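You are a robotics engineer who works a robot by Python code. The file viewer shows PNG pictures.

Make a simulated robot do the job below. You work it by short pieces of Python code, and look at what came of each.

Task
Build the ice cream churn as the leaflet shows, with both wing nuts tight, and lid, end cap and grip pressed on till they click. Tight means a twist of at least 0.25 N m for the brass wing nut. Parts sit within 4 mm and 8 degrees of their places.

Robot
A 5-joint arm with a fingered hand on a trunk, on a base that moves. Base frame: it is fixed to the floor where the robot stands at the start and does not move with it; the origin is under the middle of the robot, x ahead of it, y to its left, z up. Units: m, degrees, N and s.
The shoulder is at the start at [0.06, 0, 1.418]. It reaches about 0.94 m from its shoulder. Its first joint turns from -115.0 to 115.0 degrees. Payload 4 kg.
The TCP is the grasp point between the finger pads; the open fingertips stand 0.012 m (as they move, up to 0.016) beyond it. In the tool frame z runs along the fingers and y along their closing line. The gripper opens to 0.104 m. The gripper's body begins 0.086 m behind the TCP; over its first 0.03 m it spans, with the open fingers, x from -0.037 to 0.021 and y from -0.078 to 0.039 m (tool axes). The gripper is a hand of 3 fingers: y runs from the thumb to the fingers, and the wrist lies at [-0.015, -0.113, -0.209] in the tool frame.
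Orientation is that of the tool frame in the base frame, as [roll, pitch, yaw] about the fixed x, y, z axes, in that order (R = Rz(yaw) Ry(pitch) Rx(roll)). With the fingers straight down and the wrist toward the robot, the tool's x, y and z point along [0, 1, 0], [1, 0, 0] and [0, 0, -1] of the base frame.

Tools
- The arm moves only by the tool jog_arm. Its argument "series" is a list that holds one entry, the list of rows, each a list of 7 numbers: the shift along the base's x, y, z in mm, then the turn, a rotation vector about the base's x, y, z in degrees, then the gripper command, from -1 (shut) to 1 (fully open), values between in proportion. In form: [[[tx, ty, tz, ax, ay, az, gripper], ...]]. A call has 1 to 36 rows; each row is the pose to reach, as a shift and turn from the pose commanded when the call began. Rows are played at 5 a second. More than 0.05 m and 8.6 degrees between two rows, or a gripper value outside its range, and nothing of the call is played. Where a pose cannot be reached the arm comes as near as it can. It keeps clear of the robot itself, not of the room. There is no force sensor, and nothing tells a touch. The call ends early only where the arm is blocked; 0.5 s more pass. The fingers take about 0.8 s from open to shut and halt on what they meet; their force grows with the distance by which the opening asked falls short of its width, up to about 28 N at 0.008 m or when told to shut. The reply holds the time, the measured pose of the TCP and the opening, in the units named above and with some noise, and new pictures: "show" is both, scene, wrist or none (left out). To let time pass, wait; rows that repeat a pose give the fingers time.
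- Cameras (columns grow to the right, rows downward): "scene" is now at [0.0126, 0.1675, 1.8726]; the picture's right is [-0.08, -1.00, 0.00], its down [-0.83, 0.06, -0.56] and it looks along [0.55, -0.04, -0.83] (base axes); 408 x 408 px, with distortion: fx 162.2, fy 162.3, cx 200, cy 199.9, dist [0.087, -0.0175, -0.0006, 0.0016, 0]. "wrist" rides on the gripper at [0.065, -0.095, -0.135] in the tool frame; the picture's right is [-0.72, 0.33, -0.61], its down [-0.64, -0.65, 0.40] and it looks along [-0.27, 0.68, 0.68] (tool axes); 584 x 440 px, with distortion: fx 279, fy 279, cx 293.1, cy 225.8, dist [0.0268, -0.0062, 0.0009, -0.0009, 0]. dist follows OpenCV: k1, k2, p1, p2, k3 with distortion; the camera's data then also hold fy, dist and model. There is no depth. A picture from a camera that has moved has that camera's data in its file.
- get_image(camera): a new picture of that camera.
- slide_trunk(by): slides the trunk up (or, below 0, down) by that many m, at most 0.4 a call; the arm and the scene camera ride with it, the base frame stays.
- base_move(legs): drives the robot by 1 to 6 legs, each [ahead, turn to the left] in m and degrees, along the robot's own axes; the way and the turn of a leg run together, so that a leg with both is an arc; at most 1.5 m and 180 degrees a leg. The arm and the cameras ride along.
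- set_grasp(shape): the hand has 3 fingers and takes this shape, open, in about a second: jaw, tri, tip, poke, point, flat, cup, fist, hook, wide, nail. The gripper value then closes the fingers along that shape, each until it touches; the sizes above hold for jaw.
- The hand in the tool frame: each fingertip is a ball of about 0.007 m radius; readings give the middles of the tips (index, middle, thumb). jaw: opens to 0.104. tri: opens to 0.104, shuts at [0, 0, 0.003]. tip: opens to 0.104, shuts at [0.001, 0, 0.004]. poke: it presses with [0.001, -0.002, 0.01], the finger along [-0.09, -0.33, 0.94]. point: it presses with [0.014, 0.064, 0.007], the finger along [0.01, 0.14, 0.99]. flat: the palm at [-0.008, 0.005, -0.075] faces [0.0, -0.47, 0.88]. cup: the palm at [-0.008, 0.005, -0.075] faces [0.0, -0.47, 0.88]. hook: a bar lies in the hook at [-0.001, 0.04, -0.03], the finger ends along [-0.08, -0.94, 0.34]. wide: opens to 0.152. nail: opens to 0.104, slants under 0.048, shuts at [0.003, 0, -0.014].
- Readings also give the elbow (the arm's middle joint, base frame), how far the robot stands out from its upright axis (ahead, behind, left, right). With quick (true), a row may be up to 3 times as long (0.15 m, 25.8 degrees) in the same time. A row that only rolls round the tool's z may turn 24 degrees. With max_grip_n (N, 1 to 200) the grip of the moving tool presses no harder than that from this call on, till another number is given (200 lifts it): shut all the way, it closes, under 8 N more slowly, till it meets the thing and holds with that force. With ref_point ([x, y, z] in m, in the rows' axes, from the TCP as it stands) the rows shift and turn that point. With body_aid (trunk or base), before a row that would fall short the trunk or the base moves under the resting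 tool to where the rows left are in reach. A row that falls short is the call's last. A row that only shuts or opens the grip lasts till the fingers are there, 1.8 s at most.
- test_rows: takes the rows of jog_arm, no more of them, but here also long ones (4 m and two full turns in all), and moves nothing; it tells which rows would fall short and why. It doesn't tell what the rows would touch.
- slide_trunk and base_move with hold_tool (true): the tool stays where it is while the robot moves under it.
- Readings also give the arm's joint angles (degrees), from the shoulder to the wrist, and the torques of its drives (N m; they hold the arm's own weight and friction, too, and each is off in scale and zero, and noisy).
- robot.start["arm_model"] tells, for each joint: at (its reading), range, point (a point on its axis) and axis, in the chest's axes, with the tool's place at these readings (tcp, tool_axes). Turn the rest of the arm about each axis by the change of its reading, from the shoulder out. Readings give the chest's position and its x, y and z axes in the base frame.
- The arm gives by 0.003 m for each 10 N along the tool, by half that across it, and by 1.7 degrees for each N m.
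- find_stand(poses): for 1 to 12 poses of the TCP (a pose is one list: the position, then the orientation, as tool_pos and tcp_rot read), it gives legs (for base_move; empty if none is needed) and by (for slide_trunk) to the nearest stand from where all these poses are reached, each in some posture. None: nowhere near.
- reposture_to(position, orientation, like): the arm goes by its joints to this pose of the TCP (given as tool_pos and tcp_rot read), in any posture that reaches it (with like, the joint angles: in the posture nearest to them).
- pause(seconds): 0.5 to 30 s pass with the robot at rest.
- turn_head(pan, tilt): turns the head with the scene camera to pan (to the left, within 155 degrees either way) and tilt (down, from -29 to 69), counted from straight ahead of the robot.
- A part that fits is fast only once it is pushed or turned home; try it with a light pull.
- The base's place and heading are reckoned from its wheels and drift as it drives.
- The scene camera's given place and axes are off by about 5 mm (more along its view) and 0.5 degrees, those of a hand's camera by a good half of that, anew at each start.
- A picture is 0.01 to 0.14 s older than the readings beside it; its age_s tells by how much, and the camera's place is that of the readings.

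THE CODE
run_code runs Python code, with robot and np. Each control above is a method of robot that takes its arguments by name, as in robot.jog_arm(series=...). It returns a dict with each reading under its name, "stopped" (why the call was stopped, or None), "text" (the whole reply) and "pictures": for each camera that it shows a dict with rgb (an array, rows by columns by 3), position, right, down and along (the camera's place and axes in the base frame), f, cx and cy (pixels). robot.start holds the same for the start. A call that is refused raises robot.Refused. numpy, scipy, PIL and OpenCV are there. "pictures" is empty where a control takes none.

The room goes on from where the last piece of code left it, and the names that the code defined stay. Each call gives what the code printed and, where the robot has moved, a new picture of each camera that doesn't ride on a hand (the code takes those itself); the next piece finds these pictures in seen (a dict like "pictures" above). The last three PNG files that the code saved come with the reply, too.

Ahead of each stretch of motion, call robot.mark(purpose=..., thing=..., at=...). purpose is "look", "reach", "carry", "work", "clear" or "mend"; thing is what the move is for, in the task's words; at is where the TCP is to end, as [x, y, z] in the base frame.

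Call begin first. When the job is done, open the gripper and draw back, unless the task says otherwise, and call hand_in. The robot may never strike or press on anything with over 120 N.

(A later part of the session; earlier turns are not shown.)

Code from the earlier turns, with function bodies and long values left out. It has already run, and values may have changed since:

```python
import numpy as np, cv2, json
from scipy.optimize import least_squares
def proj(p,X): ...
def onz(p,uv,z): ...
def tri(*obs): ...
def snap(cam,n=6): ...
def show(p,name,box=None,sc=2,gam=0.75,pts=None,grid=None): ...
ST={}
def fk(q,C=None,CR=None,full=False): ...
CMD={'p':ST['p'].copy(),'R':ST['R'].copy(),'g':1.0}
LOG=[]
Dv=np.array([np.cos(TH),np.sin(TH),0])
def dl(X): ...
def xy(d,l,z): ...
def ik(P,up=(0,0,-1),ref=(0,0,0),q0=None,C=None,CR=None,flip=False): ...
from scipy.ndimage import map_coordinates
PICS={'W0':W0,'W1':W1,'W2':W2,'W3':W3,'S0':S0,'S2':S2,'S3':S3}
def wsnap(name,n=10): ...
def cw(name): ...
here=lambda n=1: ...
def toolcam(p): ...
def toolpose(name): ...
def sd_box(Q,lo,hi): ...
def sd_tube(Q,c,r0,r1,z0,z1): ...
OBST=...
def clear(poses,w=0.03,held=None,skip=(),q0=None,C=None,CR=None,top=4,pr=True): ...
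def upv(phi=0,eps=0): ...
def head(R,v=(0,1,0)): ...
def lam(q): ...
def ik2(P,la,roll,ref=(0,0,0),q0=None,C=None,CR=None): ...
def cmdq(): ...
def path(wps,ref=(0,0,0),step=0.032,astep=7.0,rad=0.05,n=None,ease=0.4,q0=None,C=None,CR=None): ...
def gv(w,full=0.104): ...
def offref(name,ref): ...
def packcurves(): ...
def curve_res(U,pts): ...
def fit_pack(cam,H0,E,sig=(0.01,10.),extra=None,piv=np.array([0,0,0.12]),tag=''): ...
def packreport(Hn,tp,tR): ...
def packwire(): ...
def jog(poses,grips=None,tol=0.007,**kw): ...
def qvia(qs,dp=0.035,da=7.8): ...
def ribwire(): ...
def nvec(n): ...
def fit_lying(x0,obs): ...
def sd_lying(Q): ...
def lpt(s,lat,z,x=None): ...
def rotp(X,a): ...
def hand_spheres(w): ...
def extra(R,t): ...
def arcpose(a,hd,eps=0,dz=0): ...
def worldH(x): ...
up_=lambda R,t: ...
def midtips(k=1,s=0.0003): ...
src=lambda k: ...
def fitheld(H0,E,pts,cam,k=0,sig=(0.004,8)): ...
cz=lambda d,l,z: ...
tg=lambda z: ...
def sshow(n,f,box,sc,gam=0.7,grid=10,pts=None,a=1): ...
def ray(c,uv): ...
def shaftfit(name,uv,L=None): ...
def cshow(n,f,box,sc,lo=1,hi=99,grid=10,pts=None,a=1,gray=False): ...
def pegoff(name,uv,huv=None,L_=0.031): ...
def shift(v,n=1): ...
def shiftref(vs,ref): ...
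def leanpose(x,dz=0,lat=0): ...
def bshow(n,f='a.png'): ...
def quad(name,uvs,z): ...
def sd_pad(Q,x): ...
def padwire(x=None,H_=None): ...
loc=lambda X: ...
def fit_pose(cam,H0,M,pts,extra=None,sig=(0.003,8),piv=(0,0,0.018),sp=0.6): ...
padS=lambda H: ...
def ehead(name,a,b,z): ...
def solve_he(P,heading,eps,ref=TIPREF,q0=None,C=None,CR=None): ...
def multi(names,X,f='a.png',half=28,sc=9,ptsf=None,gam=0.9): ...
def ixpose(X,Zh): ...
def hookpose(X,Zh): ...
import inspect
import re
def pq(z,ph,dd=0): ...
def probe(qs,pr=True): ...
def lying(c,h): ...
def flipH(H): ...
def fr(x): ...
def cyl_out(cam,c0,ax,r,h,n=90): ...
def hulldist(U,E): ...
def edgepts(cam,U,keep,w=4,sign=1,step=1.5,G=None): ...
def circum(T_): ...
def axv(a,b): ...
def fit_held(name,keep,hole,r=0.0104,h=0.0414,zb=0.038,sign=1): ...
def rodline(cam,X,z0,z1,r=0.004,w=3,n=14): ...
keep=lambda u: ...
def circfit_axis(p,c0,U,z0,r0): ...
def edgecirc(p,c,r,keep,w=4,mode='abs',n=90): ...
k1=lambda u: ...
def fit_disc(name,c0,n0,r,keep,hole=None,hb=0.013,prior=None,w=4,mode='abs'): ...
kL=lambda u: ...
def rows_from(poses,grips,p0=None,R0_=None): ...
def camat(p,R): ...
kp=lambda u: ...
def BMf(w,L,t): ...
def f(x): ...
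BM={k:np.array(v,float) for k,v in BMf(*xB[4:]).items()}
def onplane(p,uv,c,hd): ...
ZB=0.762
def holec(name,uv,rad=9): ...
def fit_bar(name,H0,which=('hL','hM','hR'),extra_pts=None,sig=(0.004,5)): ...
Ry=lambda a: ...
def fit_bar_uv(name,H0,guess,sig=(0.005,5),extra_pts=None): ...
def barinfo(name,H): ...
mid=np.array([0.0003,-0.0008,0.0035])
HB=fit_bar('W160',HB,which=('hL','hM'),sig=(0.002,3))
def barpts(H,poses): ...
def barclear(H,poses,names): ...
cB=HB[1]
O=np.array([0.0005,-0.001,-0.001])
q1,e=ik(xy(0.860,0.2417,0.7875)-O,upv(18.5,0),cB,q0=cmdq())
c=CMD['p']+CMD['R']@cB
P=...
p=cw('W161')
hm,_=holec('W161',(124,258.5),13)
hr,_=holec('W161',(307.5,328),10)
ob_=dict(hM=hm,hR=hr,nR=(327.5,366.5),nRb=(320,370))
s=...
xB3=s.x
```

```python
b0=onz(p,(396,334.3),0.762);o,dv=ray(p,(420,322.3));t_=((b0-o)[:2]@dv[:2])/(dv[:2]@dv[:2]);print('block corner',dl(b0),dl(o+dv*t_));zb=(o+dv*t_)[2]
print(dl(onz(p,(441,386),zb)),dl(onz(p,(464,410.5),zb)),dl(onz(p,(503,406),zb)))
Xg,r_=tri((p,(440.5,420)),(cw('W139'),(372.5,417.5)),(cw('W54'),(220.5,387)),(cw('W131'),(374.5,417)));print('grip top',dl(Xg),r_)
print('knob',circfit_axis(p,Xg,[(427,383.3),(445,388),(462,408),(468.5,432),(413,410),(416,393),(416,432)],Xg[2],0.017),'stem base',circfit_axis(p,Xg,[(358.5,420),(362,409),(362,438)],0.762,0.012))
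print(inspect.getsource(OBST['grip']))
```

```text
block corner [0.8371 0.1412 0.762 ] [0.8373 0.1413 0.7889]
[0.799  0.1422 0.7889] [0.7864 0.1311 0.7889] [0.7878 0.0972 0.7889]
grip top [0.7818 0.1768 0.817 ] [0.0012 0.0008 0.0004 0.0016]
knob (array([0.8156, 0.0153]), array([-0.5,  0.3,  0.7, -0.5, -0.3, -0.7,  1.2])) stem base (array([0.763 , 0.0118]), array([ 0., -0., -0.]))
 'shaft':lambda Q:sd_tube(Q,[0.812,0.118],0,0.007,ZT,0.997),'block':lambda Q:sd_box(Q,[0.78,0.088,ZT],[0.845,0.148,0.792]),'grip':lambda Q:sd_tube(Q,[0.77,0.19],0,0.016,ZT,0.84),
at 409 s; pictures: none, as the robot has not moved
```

```python
GR=Xg.copy()
OBST['grip']=lambda Q:np.minimum(sd_tube(Q,[0.7818,0.1768],0,0.012,ZB,0.817),sd_tube(Q,[0.7818,0.1768],0,0.016,0.80,0.817))
OBST['block']=lambda Q:sd_box(Q,[0.787,0.092,ZB],[0.8372,0.1415,0.789])
Hw=worldH(xB3);gp=Hw[0]@[-0.078,0,0]+Hw[1];print(dl(gp))
O=offref('W161',mid);O[2]=-0.0012;print(O)
qa=solve_he(gp-[0,0,0.0012]-O,xB3[2]-90+0.3,-0.8,mid,q0=cmdq());print(qa,np.degrees(np.arcsin(fk(qa)[1][2,0])))
qb=solve_he(xy(0.8445,0.182,0.770+0.0225)-O,-12.7,-0.8,mid,q0=qa);print(qb,np.degrees(np.arcsin(fk(qb)[1][2,0])))
clear([fk(qb)],0.036,q0=qb,skip=('table',));clear([fk(qb)],0.048,q0=qb,skip=('table',))
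P=path([(gp+[0,0,0.014]-O,lam(qa),qa[4]),(gp-[0,0,0.0012]-O,lam(qa),qa[4])],ref=mid,n=4,rad=0.006,ease=0.7)
P=here(2)+P
jog(P,gv(0.05),max_grip_n=200);print(ST['fingertips'])
W=wsnap('W162',12);tp,tR=toolpose('W162');H0=(tR.T@Hw[0],tR.T@(Hw[1]-tp))
show(PICS['W162'],'w.png',sc=2,gam=0.7,pts=proj(toolcam(PICS['W162']),np.array(list(BM.values()))@H0[0].T+H0[1]))
HB=fit_bar('W162',H0,which=('hM','hR'),sig=(0.002,0.3));barinfo('W162',HB)
```

```text
[0.8474 0.2594 0.771 ]
[ 0.0013 -0.0016 -0.0012]
[ -1.9262  97.3339  69.0006 -26.2921  22.0541] 13.954196722751119
[  4.9548  92.3113  73.504  -23.9226   8.3663] 5.15242676204921
clear: [('grip', 4, 0, [0.0, -0.035, -0.023]), ('leaflet', 34, 0, 'arm'), ('block', 42, 0, [0.0, -0.03, -0.01]), ('leafribs', 107, 0, [-0.015, -0.092, -0.181])]
clear: [('grip', 0, 0, [0.0, -0.039, -0.023]), ('leaflet', 34, 0, 'arm'), ('block', 43, 0, [0.0, -0.035, -0.01]), ('leafribs', 107, 0, [-0.015, -0.092, -0.181])]
t 411.7 dl [0.8468 0.2583 0.7745] err [ 0.3 -1.1  0.2] [ 0.3 -0.  -0.2] w 0.0493 q [ -1.9  97.4  68.7 -26.1  22.4] tq [  0.09 -17.93  -3.54  -0.61  -0.04] zc 1.3882
[[-0.0001, 0.0326, 0.0042], [-0.0079, -0.0037, -0.0475], [0.0, -0.0333, 0.0032]]
W162 vs cmd: read [ 0.3 -1.1  0.2] [ 0.27 -0.02 -0.17] cam [ 0.6 -1.3 -2.1] [ 0.16 -0.09 -0.18] fk [ 1.5 -0.4  0.4] [ 0.2  -0.1  -0.29]
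hM [169.6 212.6] [168.3 213.1] (15.0, 20.8)
hR [334.1 308.7] [332.5 306.8] (18.1, 30.6)
fit [0.5 0.3 1.7] [ 0.1 -0.2 -0.4] sd [0.2 0.3 0.5] [0.3 0.3 0.2] rms 0.61
tips in bar frame [[-79.4, -31.8, -1.2], [-79.2, 34.1, -1.1]] phi_rel 14.3 yaw -0.29
[[0.9048, 0.4499, 0.7691], [0.8707, 0.3348, 0.7695], [0.8367, 0.2198, 0.77]] heading 73.51
at 412 s; pictures: scene, w.png
```

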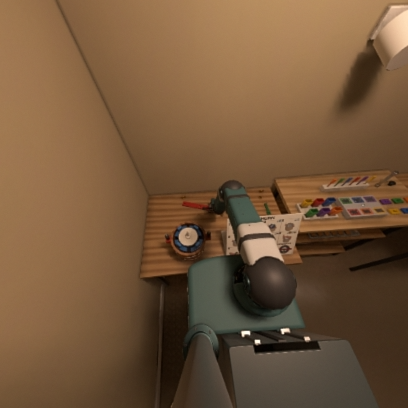

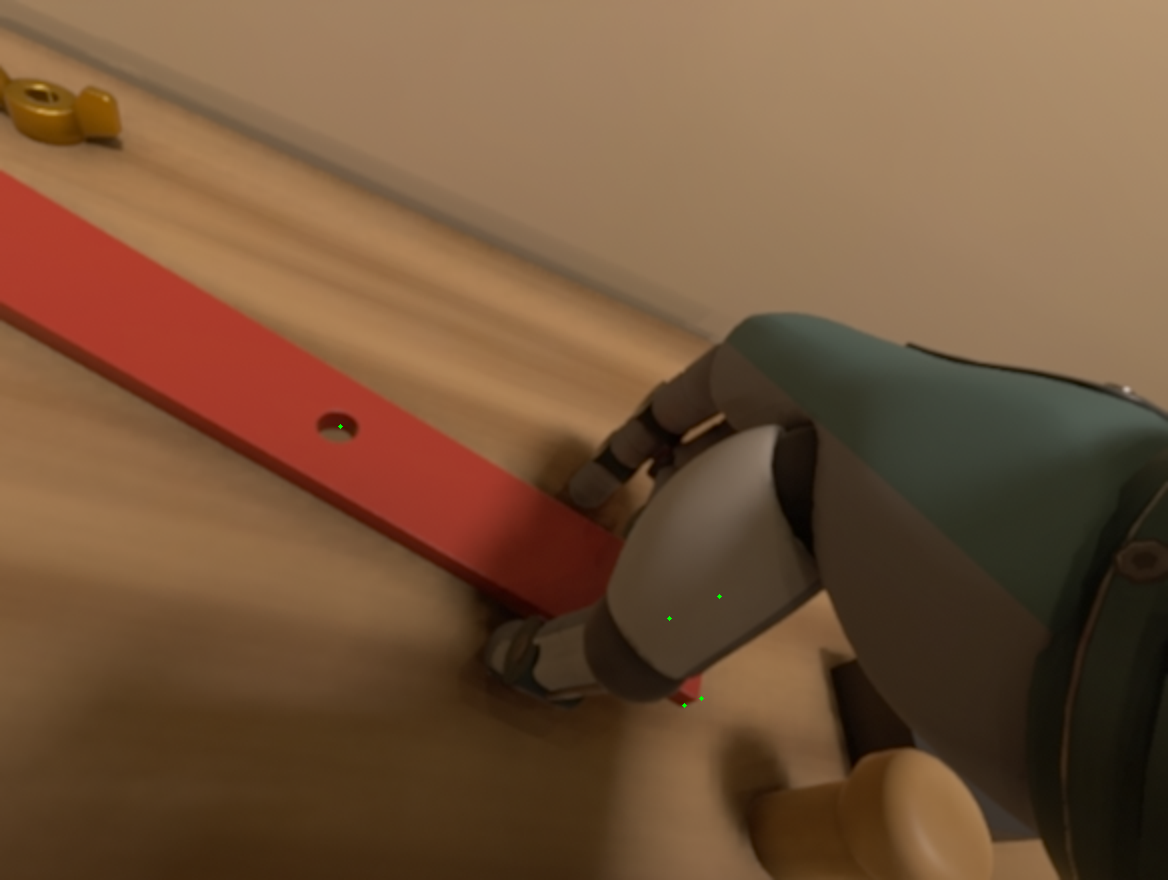

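```python
import inspect
import glob,os
fs=sorted(glob.glob('/workdir/runs/start0/code*'),key=os.path.getmtime);print([os.path.basename(f) for f in fs[-12:]])
```

```text
[]
at 412 s; pictures: none, as the robot has not moved
```

View /workdir/runs/start0/leaf.png

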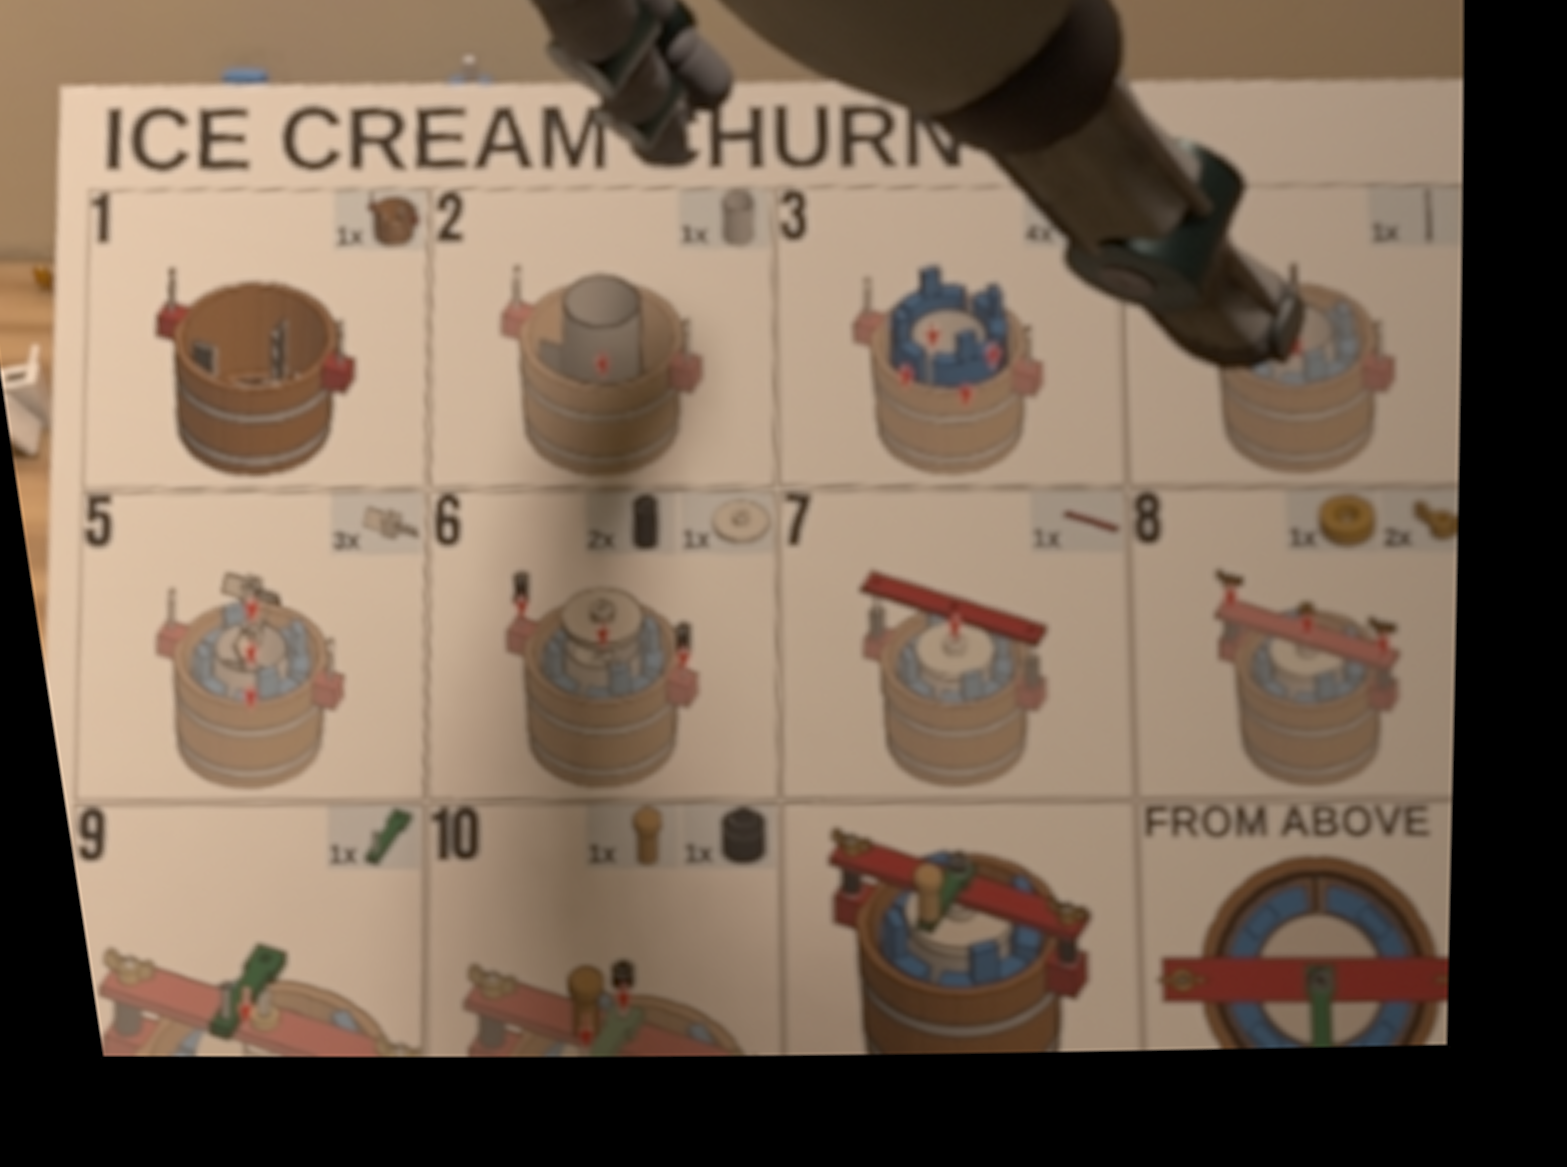

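```python
W=wsnap('W163');show(W,'a.png',sc=2)
S_=snap('scene',4);show(S_,'b.png',sc=3)
fs=sorted(os.listdir('/workdir/runs/start0'));print(fs[-30:])
print(ST)
```

```text
W163 vs cmd: read [ 0.3 -1.1  0.2] [ 0.27 -0.02 -0.17] cam [ 0.6 -1.3 -2.1] [ 0.16 -0.09 -0.18] fk [ 1.5 -0.4  0.4] [ 0.2  -0.1  -0.29]
['.shown', 'a.png', 'b.png', 'c.png', 'l1.png', 'l2.png', 'l3.png', 'leaf.png', 'now.json', 'pics', 'printed.txt', 's.png', 's0.png', 's1.png', 's2.png', 's3.png', 't2.png', 'w.png', 'w0.png', 'w1.png', 'w10.png', 'w12.png', 'w2.png', 'w3.png', 'w4.png', 'w5.png', 'w6.png', 'w7.png', 'w8.png', 'w9.png']
{'tool_pos': [0.8845, 0.0381, 0.7745], 'tcp_rot': [179.3, -14.2, 58.9], 'width': 0.0493, 'joint angles': [-1.9, 97.4, 0.0, 68.7, 0.0, -26.1, 22.4], 'joint torques': [0.09, -17.93, 0.55, -3.54, 0.06, -0.61, -0.04], 'chest position': [0.2541, 0.1665, 1.3882], 'chest axes': [[0.9633, -0.2685, 0.0], [0.2685, 0.9633, -0.0001], [0.0001, 0.0, 1.0]], 'robot x, y, heading': [0.2497, 0.1667, -15.3], 'fingertips': [[-0.0001, 0.0326, 0.0042], [-0.0079, -0.0037, -0.0475], [0.0, -0.0333, 0.0032]], 'clock': 411.7, 'shape': 'tip', 'p': array([0.8845, 0.0381, 0.7745]), 'R': array([[ 0.5008,  0.8547,  0.1372],
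       [ 0.8301, -0.5191,  0.2037],
       [ 0.2453,  0.0118, -0.9694]]), 'q': array([ -1.9,  97.4,  68.7, -26.1,  22.4]), 'C': array([0.2541, 0.1665, 1.3882]), 'CR': array([[ 0.9633,  0.2685,  0.0001],
       [-0.2685,  0.9633,  0.    ],
       [ 0.    , -0.0001,  1.    ]])}
at 412 s; pictures: a.png, b.png
```

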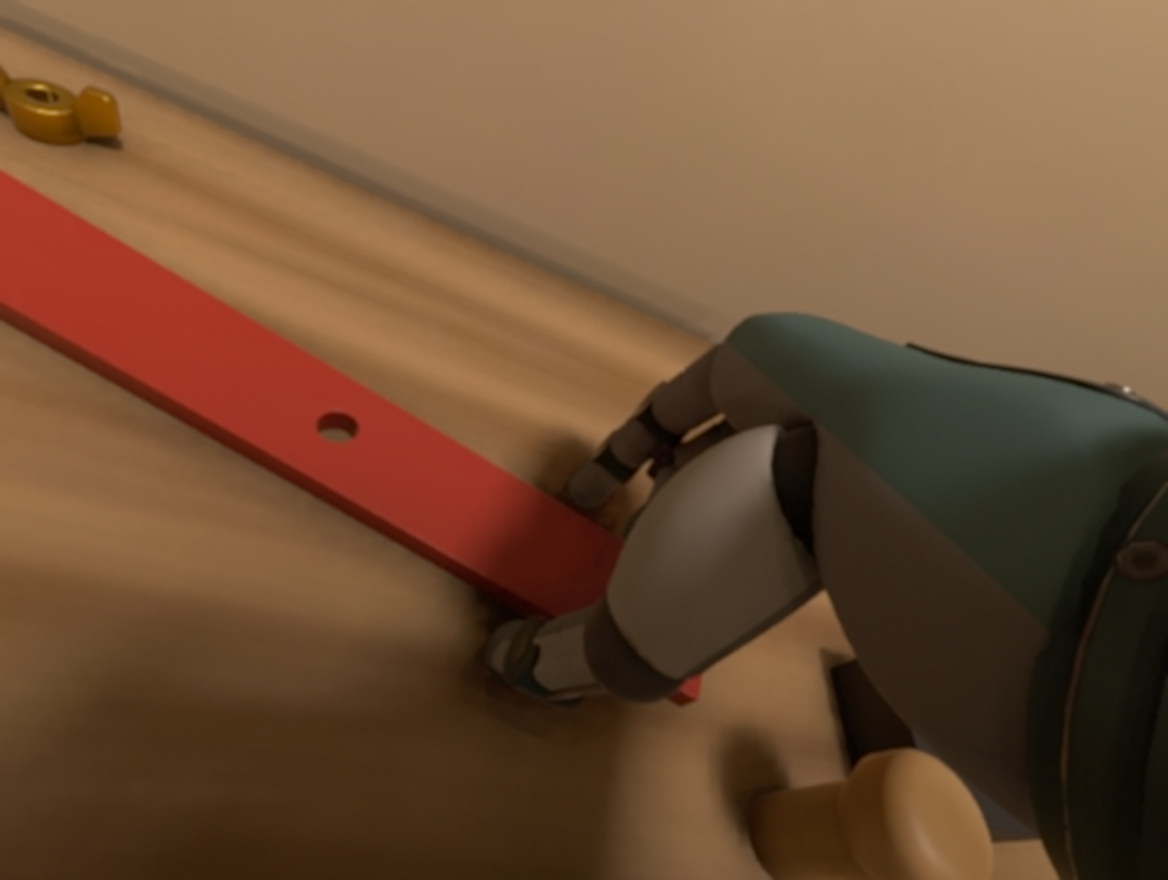

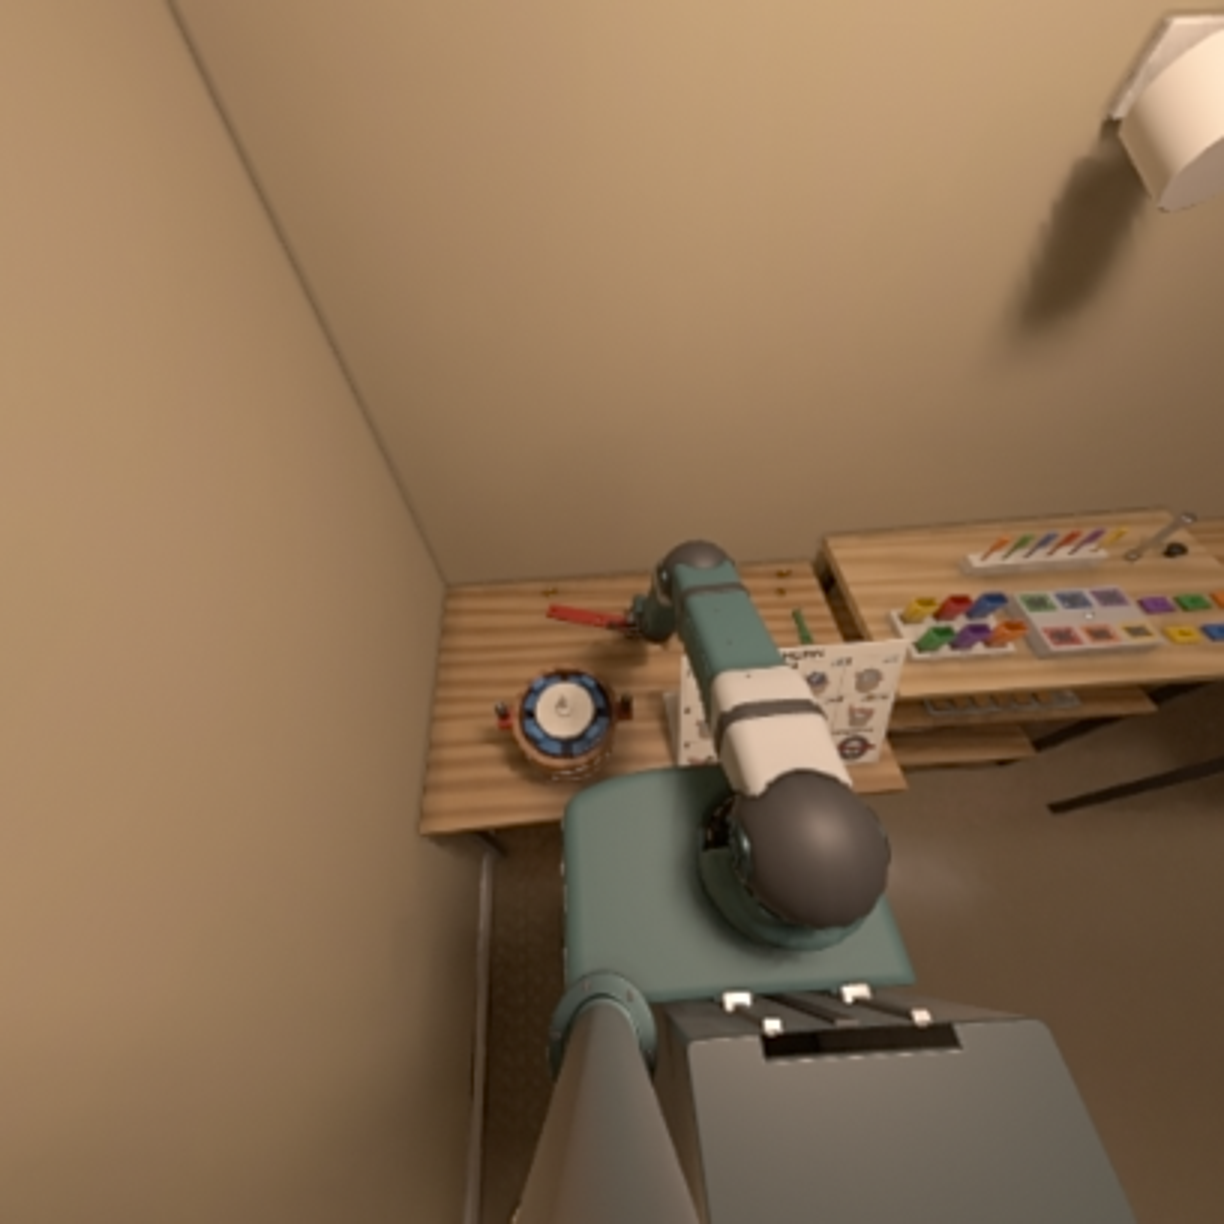

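```python
import linecache
ks=[k for k in linecache.cache if k.startswith('code')];ks.sort(key=lambda k:int(k[4:]));print(ks[-1])
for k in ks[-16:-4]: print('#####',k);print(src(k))
```

```text
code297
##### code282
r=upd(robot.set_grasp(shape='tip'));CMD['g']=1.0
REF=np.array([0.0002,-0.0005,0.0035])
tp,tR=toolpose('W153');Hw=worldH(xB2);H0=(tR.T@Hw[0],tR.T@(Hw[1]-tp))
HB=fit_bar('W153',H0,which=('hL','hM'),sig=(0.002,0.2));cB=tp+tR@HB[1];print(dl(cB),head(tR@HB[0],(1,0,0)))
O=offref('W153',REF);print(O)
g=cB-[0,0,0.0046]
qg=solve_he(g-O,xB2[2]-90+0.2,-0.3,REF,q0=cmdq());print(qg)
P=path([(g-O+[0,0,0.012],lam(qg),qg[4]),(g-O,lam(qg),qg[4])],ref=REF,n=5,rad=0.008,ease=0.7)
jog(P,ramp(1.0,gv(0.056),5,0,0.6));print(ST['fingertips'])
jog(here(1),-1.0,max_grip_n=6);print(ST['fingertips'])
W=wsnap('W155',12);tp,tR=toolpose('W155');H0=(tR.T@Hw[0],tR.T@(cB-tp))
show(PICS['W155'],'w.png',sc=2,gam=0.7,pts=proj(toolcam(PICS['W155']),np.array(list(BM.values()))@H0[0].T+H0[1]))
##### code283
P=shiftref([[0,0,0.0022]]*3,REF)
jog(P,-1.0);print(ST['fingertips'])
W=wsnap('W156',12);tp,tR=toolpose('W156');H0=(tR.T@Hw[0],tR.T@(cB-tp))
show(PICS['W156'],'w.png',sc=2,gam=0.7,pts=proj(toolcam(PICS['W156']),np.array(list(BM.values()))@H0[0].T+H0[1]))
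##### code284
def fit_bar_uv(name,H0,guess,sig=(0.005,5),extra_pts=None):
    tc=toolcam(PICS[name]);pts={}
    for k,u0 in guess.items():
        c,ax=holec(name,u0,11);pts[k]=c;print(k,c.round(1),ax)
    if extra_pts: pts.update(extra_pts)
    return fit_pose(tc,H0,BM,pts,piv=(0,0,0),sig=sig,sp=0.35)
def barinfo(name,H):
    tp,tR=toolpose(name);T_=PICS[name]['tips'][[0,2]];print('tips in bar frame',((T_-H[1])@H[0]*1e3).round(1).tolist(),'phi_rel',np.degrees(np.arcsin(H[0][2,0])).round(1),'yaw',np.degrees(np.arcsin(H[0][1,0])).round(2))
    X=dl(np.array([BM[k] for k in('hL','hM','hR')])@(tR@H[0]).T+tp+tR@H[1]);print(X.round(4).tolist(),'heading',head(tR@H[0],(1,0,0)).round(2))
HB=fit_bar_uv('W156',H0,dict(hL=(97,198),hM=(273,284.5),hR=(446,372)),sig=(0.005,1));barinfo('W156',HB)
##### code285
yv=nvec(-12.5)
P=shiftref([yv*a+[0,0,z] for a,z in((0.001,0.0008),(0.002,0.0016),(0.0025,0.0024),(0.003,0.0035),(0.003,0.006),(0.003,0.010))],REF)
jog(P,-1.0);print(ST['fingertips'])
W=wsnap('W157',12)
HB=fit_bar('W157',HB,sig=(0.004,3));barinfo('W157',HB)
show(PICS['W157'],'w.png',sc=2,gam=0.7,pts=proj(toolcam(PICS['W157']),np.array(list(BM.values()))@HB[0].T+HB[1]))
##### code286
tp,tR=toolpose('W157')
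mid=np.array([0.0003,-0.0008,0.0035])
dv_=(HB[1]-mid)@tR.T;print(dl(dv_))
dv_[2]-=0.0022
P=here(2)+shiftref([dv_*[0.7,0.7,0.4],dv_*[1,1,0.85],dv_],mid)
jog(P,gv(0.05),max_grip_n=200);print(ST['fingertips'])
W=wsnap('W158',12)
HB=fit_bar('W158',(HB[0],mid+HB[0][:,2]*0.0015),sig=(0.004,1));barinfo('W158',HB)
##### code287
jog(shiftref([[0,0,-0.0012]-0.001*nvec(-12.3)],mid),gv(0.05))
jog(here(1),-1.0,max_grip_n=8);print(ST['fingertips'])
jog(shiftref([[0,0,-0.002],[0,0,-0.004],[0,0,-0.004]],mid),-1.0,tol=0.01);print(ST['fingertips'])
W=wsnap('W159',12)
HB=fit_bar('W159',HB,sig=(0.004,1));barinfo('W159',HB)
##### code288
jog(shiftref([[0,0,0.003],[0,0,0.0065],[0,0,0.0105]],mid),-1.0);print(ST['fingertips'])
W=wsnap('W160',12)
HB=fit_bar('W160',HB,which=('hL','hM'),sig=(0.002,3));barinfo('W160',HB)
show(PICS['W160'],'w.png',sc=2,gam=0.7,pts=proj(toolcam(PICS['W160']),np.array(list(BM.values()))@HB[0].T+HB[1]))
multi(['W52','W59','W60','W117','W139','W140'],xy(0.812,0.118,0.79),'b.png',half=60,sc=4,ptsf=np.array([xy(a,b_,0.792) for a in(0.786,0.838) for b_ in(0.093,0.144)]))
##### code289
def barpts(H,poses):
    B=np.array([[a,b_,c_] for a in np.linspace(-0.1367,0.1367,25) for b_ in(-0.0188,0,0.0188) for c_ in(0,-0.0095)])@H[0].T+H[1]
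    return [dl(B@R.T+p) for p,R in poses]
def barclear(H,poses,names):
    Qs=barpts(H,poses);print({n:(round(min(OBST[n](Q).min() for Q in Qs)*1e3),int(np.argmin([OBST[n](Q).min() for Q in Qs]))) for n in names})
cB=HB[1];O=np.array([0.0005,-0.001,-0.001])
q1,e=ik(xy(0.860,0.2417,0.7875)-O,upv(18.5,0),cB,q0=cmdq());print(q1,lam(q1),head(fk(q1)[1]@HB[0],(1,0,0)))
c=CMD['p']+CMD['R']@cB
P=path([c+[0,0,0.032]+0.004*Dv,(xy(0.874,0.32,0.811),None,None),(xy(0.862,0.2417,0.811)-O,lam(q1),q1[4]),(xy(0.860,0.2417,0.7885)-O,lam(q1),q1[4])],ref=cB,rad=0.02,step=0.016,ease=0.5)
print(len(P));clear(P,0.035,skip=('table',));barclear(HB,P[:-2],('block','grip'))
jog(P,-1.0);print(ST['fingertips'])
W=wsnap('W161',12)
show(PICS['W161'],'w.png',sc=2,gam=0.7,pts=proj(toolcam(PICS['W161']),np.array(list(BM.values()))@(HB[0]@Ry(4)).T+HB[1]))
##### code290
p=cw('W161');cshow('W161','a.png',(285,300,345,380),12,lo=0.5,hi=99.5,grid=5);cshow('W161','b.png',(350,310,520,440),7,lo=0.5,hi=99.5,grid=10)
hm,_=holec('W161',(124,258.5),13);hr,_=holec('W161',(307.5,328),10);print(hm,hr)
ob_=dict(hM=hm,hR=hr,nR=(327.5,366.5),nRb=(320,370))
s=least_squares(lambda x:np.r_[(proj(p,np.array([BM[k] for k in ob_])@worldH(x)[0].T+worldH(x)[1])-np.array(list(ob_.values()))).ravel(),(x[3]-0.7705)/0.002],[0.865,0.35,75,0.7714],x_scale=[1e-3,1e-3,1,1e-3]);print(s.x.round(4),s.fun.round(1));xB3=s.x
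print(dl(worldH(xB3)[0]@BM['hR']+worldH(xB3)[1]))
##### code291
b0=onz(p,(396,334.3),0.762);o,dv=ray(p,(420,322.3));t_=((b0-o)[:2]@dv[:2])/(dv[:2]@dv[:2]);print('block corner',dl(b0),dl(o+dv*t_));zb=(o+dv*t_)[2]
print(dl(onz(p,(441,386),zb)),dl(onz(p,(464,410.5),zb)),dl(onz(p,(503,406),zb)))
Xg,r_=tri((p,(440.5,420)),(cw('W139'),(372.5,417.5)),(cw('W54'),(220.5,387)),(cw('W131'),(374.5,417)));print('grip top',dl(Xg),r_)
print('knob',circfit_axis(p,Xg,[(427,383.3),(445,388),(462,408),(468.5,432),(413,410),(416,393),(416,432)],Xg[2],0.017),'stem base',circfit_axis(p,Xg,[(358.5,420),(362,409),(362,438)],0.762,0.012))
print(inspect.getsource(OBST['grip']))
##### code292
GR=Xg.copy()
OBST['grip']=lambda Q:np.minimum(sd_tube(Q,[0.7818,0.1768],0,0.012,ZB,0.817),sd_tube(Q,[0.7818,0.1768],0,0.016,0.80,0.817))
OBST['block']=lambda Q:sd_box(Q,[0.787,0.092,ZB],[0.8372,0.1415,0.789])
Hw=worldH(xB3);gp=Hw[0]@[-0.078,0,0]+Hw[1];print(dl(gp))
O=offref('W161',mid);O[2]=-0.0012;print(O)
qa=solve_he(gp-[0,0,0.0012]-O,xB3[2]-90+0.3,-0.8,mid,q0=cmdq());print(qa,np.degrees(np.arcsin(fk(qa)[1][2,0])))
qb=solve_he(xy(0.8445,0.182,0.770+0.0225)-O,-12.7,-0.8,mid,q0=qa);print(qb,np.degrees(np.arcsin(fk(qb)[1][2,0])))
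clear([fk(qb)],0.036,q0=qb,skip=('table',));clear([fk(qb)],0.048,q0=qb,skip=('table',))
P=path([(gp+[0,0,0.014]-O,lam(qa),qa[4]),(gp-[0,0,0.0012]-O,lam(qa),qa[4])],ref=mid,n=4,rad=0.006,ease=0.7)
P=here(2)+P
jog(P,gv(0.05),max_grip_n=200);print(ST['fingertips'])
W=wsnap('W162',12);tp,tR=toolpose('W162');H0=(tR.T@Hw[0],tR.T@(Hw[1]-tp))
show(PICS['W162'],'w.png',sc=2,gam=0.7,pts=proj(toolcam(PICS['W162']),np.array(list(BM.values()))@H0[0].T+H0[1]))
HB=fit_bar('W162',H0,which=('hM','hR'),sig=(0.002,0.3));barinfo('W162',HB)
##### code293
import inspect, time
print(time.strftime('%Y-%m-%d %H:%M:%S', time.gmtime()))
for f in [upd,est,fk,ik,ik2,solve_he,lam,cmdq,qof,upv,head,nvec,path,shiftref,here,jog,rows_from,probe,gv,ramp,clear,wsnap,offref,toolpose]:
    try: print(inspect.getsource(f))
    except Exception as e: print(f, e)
at 412 s; pictures: none, as the robot has not moved
```

```python
for t in LOG[-16:]:
    g=lambda k:re.search(k+r'[^\[]*(\[[^\]]*\])',t)
    print(t[:60].replace('\n',' '),'|',[ (g(k).group(1) if g(k) else None) for k in ('tool_pos','joint torques')], re.search(r'width[^0-9]*([0-9.]+)',t).group(1))
print(LOG[-1])
```

```text
clock: 386.1 tool_pos: [0.927, 0.013, 0.7723] tcp_rot: [179. | ['[0.927, 0.013, 0.7723]', '[0.58, -17.13, 0.7, -4.27, 0.02, -0.58, -0.06]'] 0.0334
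clock: 387.1 tool_pos: [0.9268, 0.0139, 0.7771] tcp_rot: [17 | ['[0.9268, 0.0139, 0.7771]', '[0.5, -20.07, 0.59, -6.1, 0.02, -0.74, -0.04]'] 0.0313
clock: 389.9 tool_pos: [0.9281, 0.171, 0.7802] tcp_rot: [-17 | ['[0.9281, 0.171, 0.7802]', '[-0.77, -17.65, 0.61, -3.52, 0.01, -0.49, -0.07]'] 0.0263
clock: 390.7 tool_pos: [0.9223, 0.1669, 0.7918] tcp_rot: [-1 | ['[0.9223, 0.1669, 0.7918]', '[-0.11, -17.9, 0.58, -4.32, 0.0, -0.59, -0.04]'] 0.0363
clock: 393.6 tool_pos: [0.9223, 0.1671, 0.7916] tcp_rot: [-1 | ['[0.9223, 0.1671, 0.7916]', '[0.43, -18.27, 0.6, -4.12, 0.02, -0.64, -0.07]'] 0.0426
clock: 396.1 tool_pos: [0.9224, 0.1686, 0.7709] tcp_rot: [-1 | ['[0.9224, 0.1686, 0.7709]', '[0.41, -14.12, 0.67, -2.67, 0.01, -0.18, -0.2]'] 0.044
clock: 396.8 tool_pos: [0.9264, 0.1674, 0.7717] tcp_rot: [17 | ['[0.9264, 0.1674, 0.7717]', '[1.31, -12.35, 0.65, -1.2, 0.01, 0.28, -0.28]'] 0.0512
clock: 397.9 tool_pos: [0.9233, 0.1663, 0.772] tcp_rot: [179 | ['[0.9233, 0.1663, 0.772]', '[-0.69, -15.0, 0.59, -2.44, 0.01, 0.04, -0.14]'] 0.0353
clock: 399.6 tool_pos: [0.9257, 0.1646, 0.7796] tcp_rot: [17 | ['[0.9257, 0.1646, 0.7796]', '[0.36, -18.4, 0.59, -3.76, 0.02, -0.57, -0.05]'] 0.0252
clock: 401.3 tool_pos: [0.9208, 0.169, 0.7728] tcp_rot: [179 | ['[0.9208, 0.169, 0.7728]', '[-0.08, -17.54, 0.59, -4.39, -0.01, -0.56, -0.07]'] 0.0513
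clock: 401.8 tool_pos: [0.9205, 0.1699, 0.773] tcp_rot: [179 | ['[0.9205, 0.1699, 0.773]', '[-1.08, -16.33, 0.68, -3.02, 0.01, -0.27, -0.08]'] 0.0509
clock: 404.3 tool_pos: [0.9198, 0.171, 0.772] tcp_rot: [-179 | ['[0.9198, 0.171, 0.772]', '[0.23, -17.15, 0.59, -3.72, 0.02, -0.48, -0.11]'] 0.0353
clock: 405.1 tool_pos: [0.9195, 0.1711, 0.7718] tcp_rot: [-1 | ['[0.9195, 0.1711, 0.7718]', '[-0.89, -13.42, 0.61, -2.05, 0.01, 0.05, -0.21]'] 0.0355
clock: 406.2 tool_pos: [0.9184, 0.1707, 0.7769] tcp_rot: [17 | ['[0.9184, 0.1707, 0.7769]', '[0.67, -19.42, 0.75, -5.23, 0.01, -0.92, -0.03]'] 0.0336
clock: 409.3 tool_pos: [0.8936, 0.0192, 0.7878] tcp_rot: [17 | ['[0.8936, 0.0192, 0.7878]', '[0.41, -18.26, 0.71, -3.8, 0.01, -0.59, -0.07]'] 0.0001
clock: 411.7 tool_pos: [0.8845, 0.0381, 0.7745] tcp_rot: [17 | ['[0.8845, 0.0381, 0.7745]', '[0.09, -17.93, 0.55, -3.54, 0.06, -0.61, -0.04]'] 0.0493
clock: 411.7
tool_pos: [0.8845, 0.0381, 0.7745]
tcp_rot: [179.3, -14.2, 58.9]
width: 0.0493
shape: tip
fingertips: [[-0.0001, 0.0326, 0.0042], [-0.0079, -0.0037, -0.0475], [0.0, -0.0333, 0.0032]]
joint angles: [-1.9, 97.4, 0.0, 68.7, 0.0, -26.1, 22.4]
joint torques: [0.09, -17.93, 0.55, -3.54, 0.06, -0.61, -0.04]
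elbow: [0.636, 0.0742, 1.3067]
joints allow a turn about the tool's z of: [0.0, 0.0]
trunk travel left (down, up): [-0.903, 0.087]
robot x, y, heading: [0.2497, 0.1667, -15.3]
stands out: [0.694, 0.286, 0.326, 0.326]
chest position: [0.2541, 0.1665, 1.3882]
chest axes: [[0.9633, -0.2685, 0.0], [0.2685, 0.9633, -0.0001], [0.0001, 0.0, 1.0]]
head pan, tilt: [-4.3, 56.2]
at 412 s; pictures: none, as the robot has not moved
```

```python
barinfo('W162',HB)
robot.mark(purpose='reach',thing='bridge',at=[float(v) for v in CMD['p']-[0,0,0.004]])
jog(shiftref([[0,0,-0.0009]],mid),gv(0.05))
jog(here(1),-1.0,max_grip_n=8);print(ST['fingertips'])
jog(shiftref([[0,0,-0.002],[0,0,-0.0042],[0,0,-0.0042]],mid),-1.0,tol=0.01);print(ST['fingertips'])
W=wsnap('W164',12)
HB=fit_bar('W164',HB,which=('hM','hR'),sig=(0.003,0.5));barinfo('W164',HB)
show(PICS['W164'],'w.png',sc=2,gam=0.7,pts=proj(toolcam(PICS['W164']),np.array(list(BM.values()))@HB[0].T+HB[1]))
```

```text
tips in bar frame [[-79.4, -31.8, -1.2], [-79.2, 34.1, -1.1]] phi_rel 14.3 yaw -0.29
[[0.9048, 0.4499, 0.7691], [0.8707, 0.3348, 0.7695], [0.8367, 0.2198, 0.77]] heading 73.51
t 412.1 dl [0.847  0.2584 0.7743] err [ 0.5 -1.1  0.9] [ 0.4 -0.1 -0.3] w 0.0493 q [ -1.9  97.5  68.6 -26.   22.4] tq [ -0.23 -16.97  -3.46  -0.45  -0.06] zc 1.3883
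t 413.4 dl [0.8464 0.258  0.7741] err [-0.2 -1.3  0.7] [ 0.3  0.2 -0.3] w 0.0341 q [ -1.9  97.4  68.7 -25.8  22.4] tq [  0.78 -16.78  -4.    -0.58  -0.12] zc 1.3882
[[0.0003, 0.0222, 0.0035], [-0.0078, -0.0024, -0.0495], [0.001, -0.0268, 0.0029]]
t 414.3 dl [0.8475 0.2595 0.7722] err [ 1.3 -0.2  3. ] [ 0.5  0.3 -0.4] w 0.0338 q [ -2.   97.7  68.  -25.2  22.5] tq [ -0.68 -13.87  -2.62  -0.14  -0.15] zc 1.3869
[[0.0001, 0.0211, 0.004], [-0.0078, -0.0039, -0.0567], [-0.0001, -0.0272, 0.0028]]
W164 vs cmd: read [ 1.3 -0.2  3. ] [ 0.48  0.31 -0.37] cam [ 1.5 -1.9  3.4] [ 0.28  0.23 -0.2 ] fk [ 0.9 -1.2  2.9] [ 0.38  0.31 -0.28]
hM [168.3 212.9] [167.  214.1] (15.4, 21.0)
hR [332.5 307. ] [334.8 305.2] (24.7, 25.8)
fit [ 0.  -1.7 -0.9] [ 0.2 -0.7 -1. ] sd [0.2 0.4 0.6] [0.5 0.4 0.3] rms 0.84
tips in bar frame [[-79.3, -20.6, -3.0], [-78.7, 27.7, -2.6]] phi_rel 15.1 yaw -1.29
[[0.9022, 0.4503, 0.7686], [0.8701, 0.3347, 0.7707], [0.838, 0.2191, 0.7728]] heading 74.48
at 414 s; pictures: scene, w.png
```

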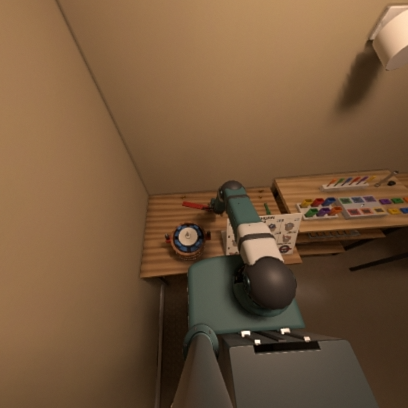

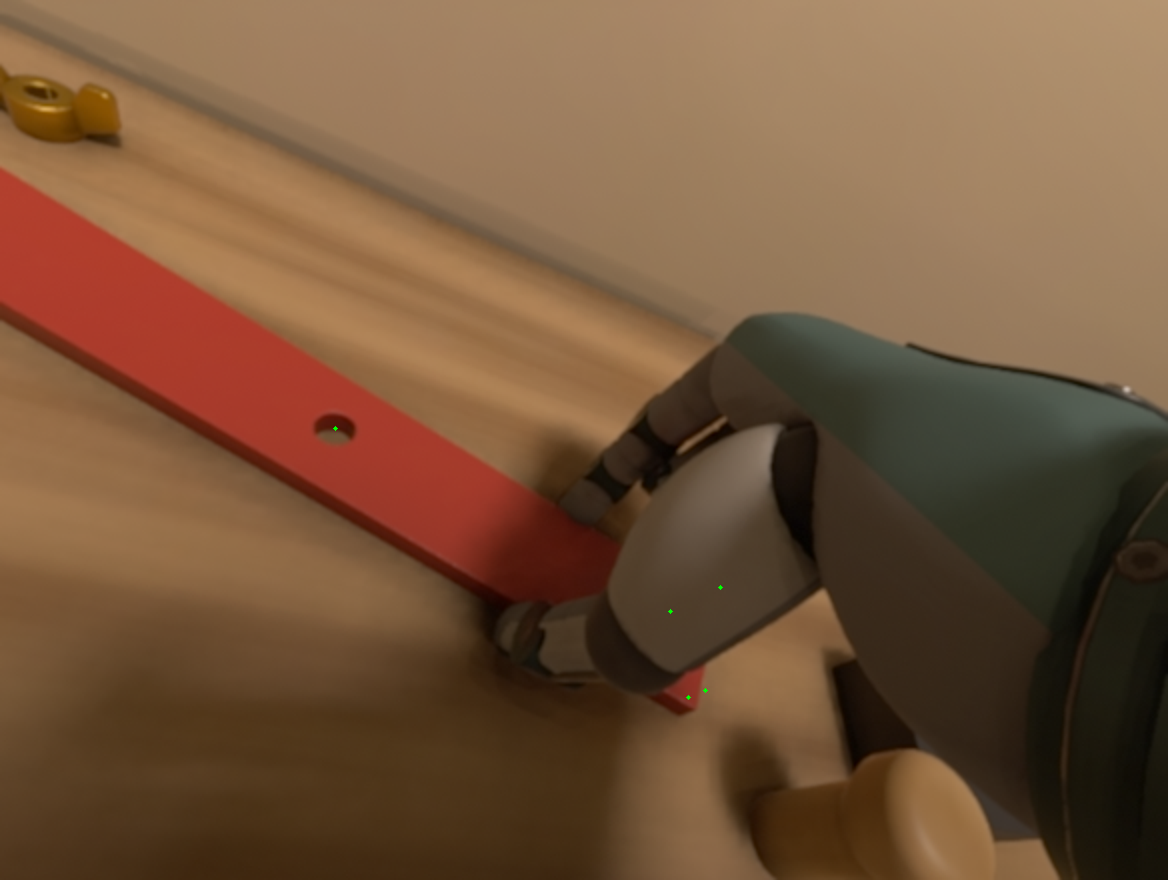

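```python
def redness(name):
    im=PICS[name]['rgb'].astype(float)+2;return np.log(im[...,0]/im[...,1])
def fit_bar_e(name,H0,segs,holes=('hM',),sig=(0.004,3),w=5,extra_pts=None,flat=None,piv=(0,0,0)):
    "segs: (y, z, x0, x1) long edges of the bar that are outlines in the picture"
    tc=toolcam(PICS[name]);G=redness(name);H=H0
    for it in range(2):
        E=[]
        for y,z,x0,x1 in segs:
            for x in np.linspace(x0,x1,14):
                a,b_,c_=proj(tc,np.array([[x,y,z],[x+0.002,y,z],[x,0,-0.0047]])@H[0].T+H[1]);t=(b_-a)/np.linalg.norm(b_-a);n=np.array([-t[1],t[0]]);n*=np.sign(n@(a-c_))
                if not(4<a[0]<579 and 4<a[1]<435): continue
                s=np.arange(-w,w,0.1);pr=sum(map_coordinates(G,((a+k*t)[::-1,None]+n[::-1,None]*s),order=3,mode='nearest',prefilter=False) for k in(-1.5,0,1.5));i=np.argmin(np.gradient(pr));E.append((x,y,z,a+n*s[i],n))
        pts={k:holec(name,proj(tc,H[0]@BM[k]+H[1]),11)[0] for k in holes}
        if extra_pts: pts.update(extra_pts)
        X=np.array([e[:3] for e in E]);U=np.array([e[3] for e in E]);N=np.array([e[4] for e in E])
        def ex(R,t):
            o=((proj(tc,X@R.T+t)-U)*N).sum(1)/1.0;ex.o=o
            if flat is not None: o=np.r_[o,(toolpose(name)[1]@R)[2,:2]/np.radians(flat)]
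            return o
        H=fit_pose(tc,H0,BM,pts,extra=ex,piv=piv,sig=sig,sp=0.35)
    print('edge res',np.abs(ex.o).mean().round(2),len(E));fit_bar_e.U=U
    return H
tp,tR=toolpose('W164');Hw=worldH(xB3);H0=(tR.T@Hw[0],tR.T@(Hw[1]-tp))
HB=fit_bar_e('W164',H0,[(-0.0188,0,-0.04,0.10),(0.0188,-0.0095,-0.04,0.07)],flat=0.3,extra_pts=dict(nRb=(342.5,357)));barinfo('W164',HB)
show(PICS['W164'],'w.png',sc=2,gam=0.7,pts=np.vstack([fit_bar_e.U,proj(toolcam(PICS['W164']),np.array(list(BM.values()))@HB[0].T+HB[1])]))
```

```text
fit [ 0.3 -0.7 -1.1] [ 0.1 -0.5  0.9] sd [0.2 0.3 0.5] [0.3 0.3 0.2] rms 0.88
fit [ 0.3 -0.7 -1. ] [ 0.1 -0.5  0.9] sd [0.2 0.3 0.5] [0.3 0.3 0.2] rms 0.89
edge res 0.64 28
tips in bar frame [[-77.9, -24.1, -3.7], [-79.2, 24.2, -3.3]] phi_rel 14.6 yaw 0.96
[[0.9061, 0.4486, 0.771], [0.8695, 0.3343, 0.7721], [0.8329, 0.22, 0.7732]] heading 72.24
at 414 s; pictures: w.png
```

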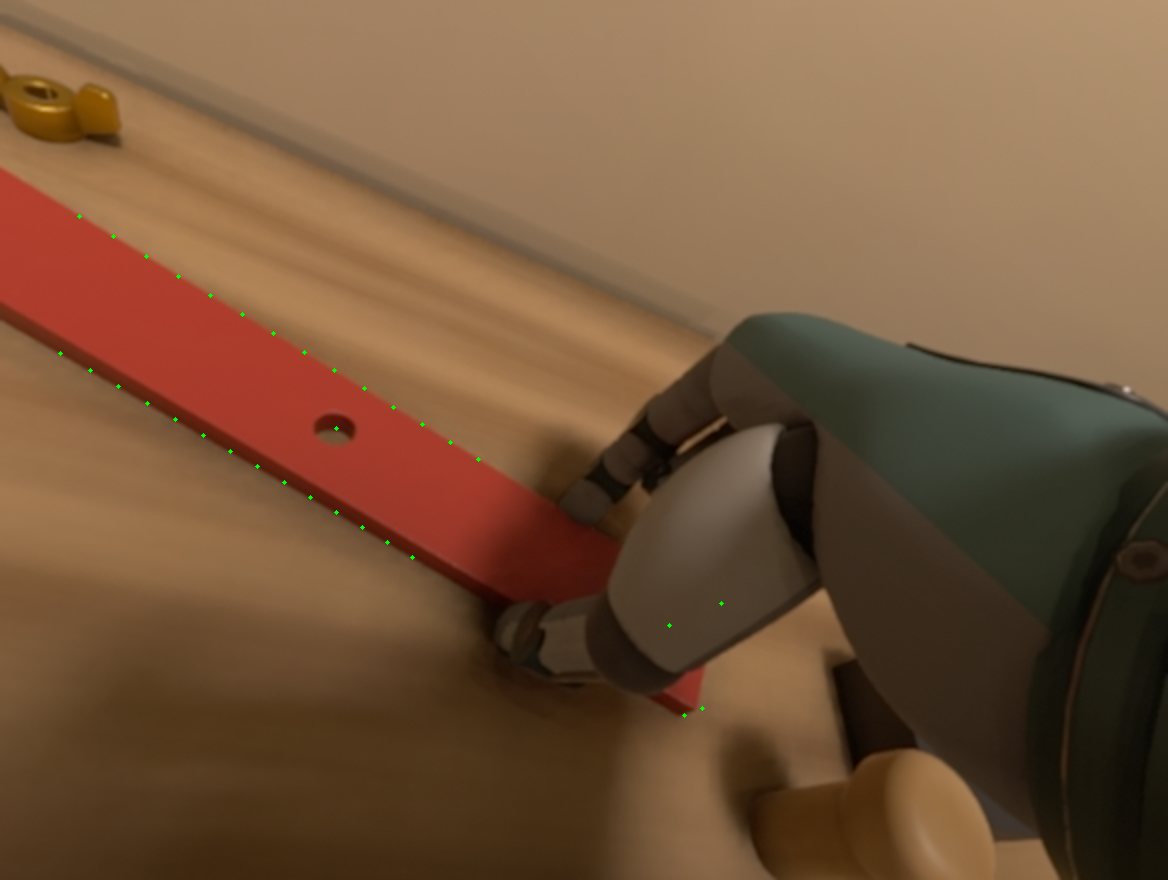

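```python
pc=np.array([0.0,-0.003,0.0034]);O=np.array([0.0006,-0.0011,-0.0005])
c=CMD['p']+CMD['R']@pc;print(dl(c),dl(ST['p']+ST['R']@pc))
E_=xy(0.8478,0.1845,0.7922)-O
qb=solve_he(E_,-12.8,-0.8,pc,q0=cmdq());q0=cmdq();print(qb)
mixq=lambda t:(lam(q0)*(1-t)+lam(qb)*t,q0[4]*(1-t)+qb[4]*t)
pts=[(0.0,0.7725),(0.07,0.7815),(0.24,0.7915),(0.48,0.7975),(0.73,0.7985),(0.93,0.7968),(1.0,E_[2])]
P=[];q=q0
for t,z in pts:
    X=c*(1-t)+E_*t;X[2]=z;q,e=ik2(X,*mixq(t),pc,q0=q);assert e<3e-4;P.append(fk(q))
clear(P,0.036,skip=('table',))
for (p_,R_) in P:
    g=dl(p_+R_@pc+O);h=head(R_)+89;lift=g[2]-0.7687;print(g.round(4),'end l',round(g[1]-0.0577*np.sin(np.radians(h))-0.0188*np.cos(np.radians(h)),4),'end underside',round(0.762+lift*1.267,4))
robot.mark(purpose='carry',thing='bridge',at=[float(v) for v in P[-1][0]])
jog(P,-1.0);print(ST['fingertips'])
W=wsnap('W165',12)
show(PICS['W165'],'w.png',sc=2,gam=0.7)
```

```text
[0.8436 0.261  0.7659] [0.8449 0.2611 0.7689]
[  4.5386  92.869   71.7394 -22.6965   8.9993]
clear: [('grip', 9, 6, [0.0, -0.04, -0.035]), ('leaflet', 25, 0, 'arm'), ('block', 43, 6, [0.0, -0.03, -0.01]), ('spacerR', 76, 0, 'arm')]
[0.8444 0.2601 0.772 ] end l 0.1994 end underside 0.7662
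[0.8447 0.2548 0.781 ] end l 0.1941 end underside 0.7776
[0.8453 0.2419 0.791 ] end l 0.1813 end underside 0.7903
[0.8461 0.2238 0.797 ] end l 0.1632 end underside 0.7979
[0.8469 0.2049 0.798 ] end l 0.1443 end underside 0.7991
[0.8476 0.1898 0.7963] end l 0.1293 end underside 0.797
[0.8478 0.1845 0.7922] end l 0.124 end underside 0.7918
t 416.2 dl [0.8511 0.1833 0.7959] err [ 1.  -1.4 -0.2] [ 0.  -0.  -0.3] w 0.0326 q [  4.7  93.   71.4 -22.5   9.2] tq [  2.43 -17.65  -3.24  -0.46  -0.16] zc 1.3881
[[-0.0005, 0.0218, 0.0036], [-0.0078, -0.0017, -0.0593], [0.0011, -0.0259, 0.003]]
W165 vs cmd: read [ 1.  -1.4 -0.2] [ 0.04 -0.02 -0.28] cam [ 2.2 -1.2 -1.1] [ 0.07 -0.05 -0.18] fk [ 1.2 -1.3  0.4] [ 0.1  0.  -0.3]
at 416 s; pictures: scene, w.png
```

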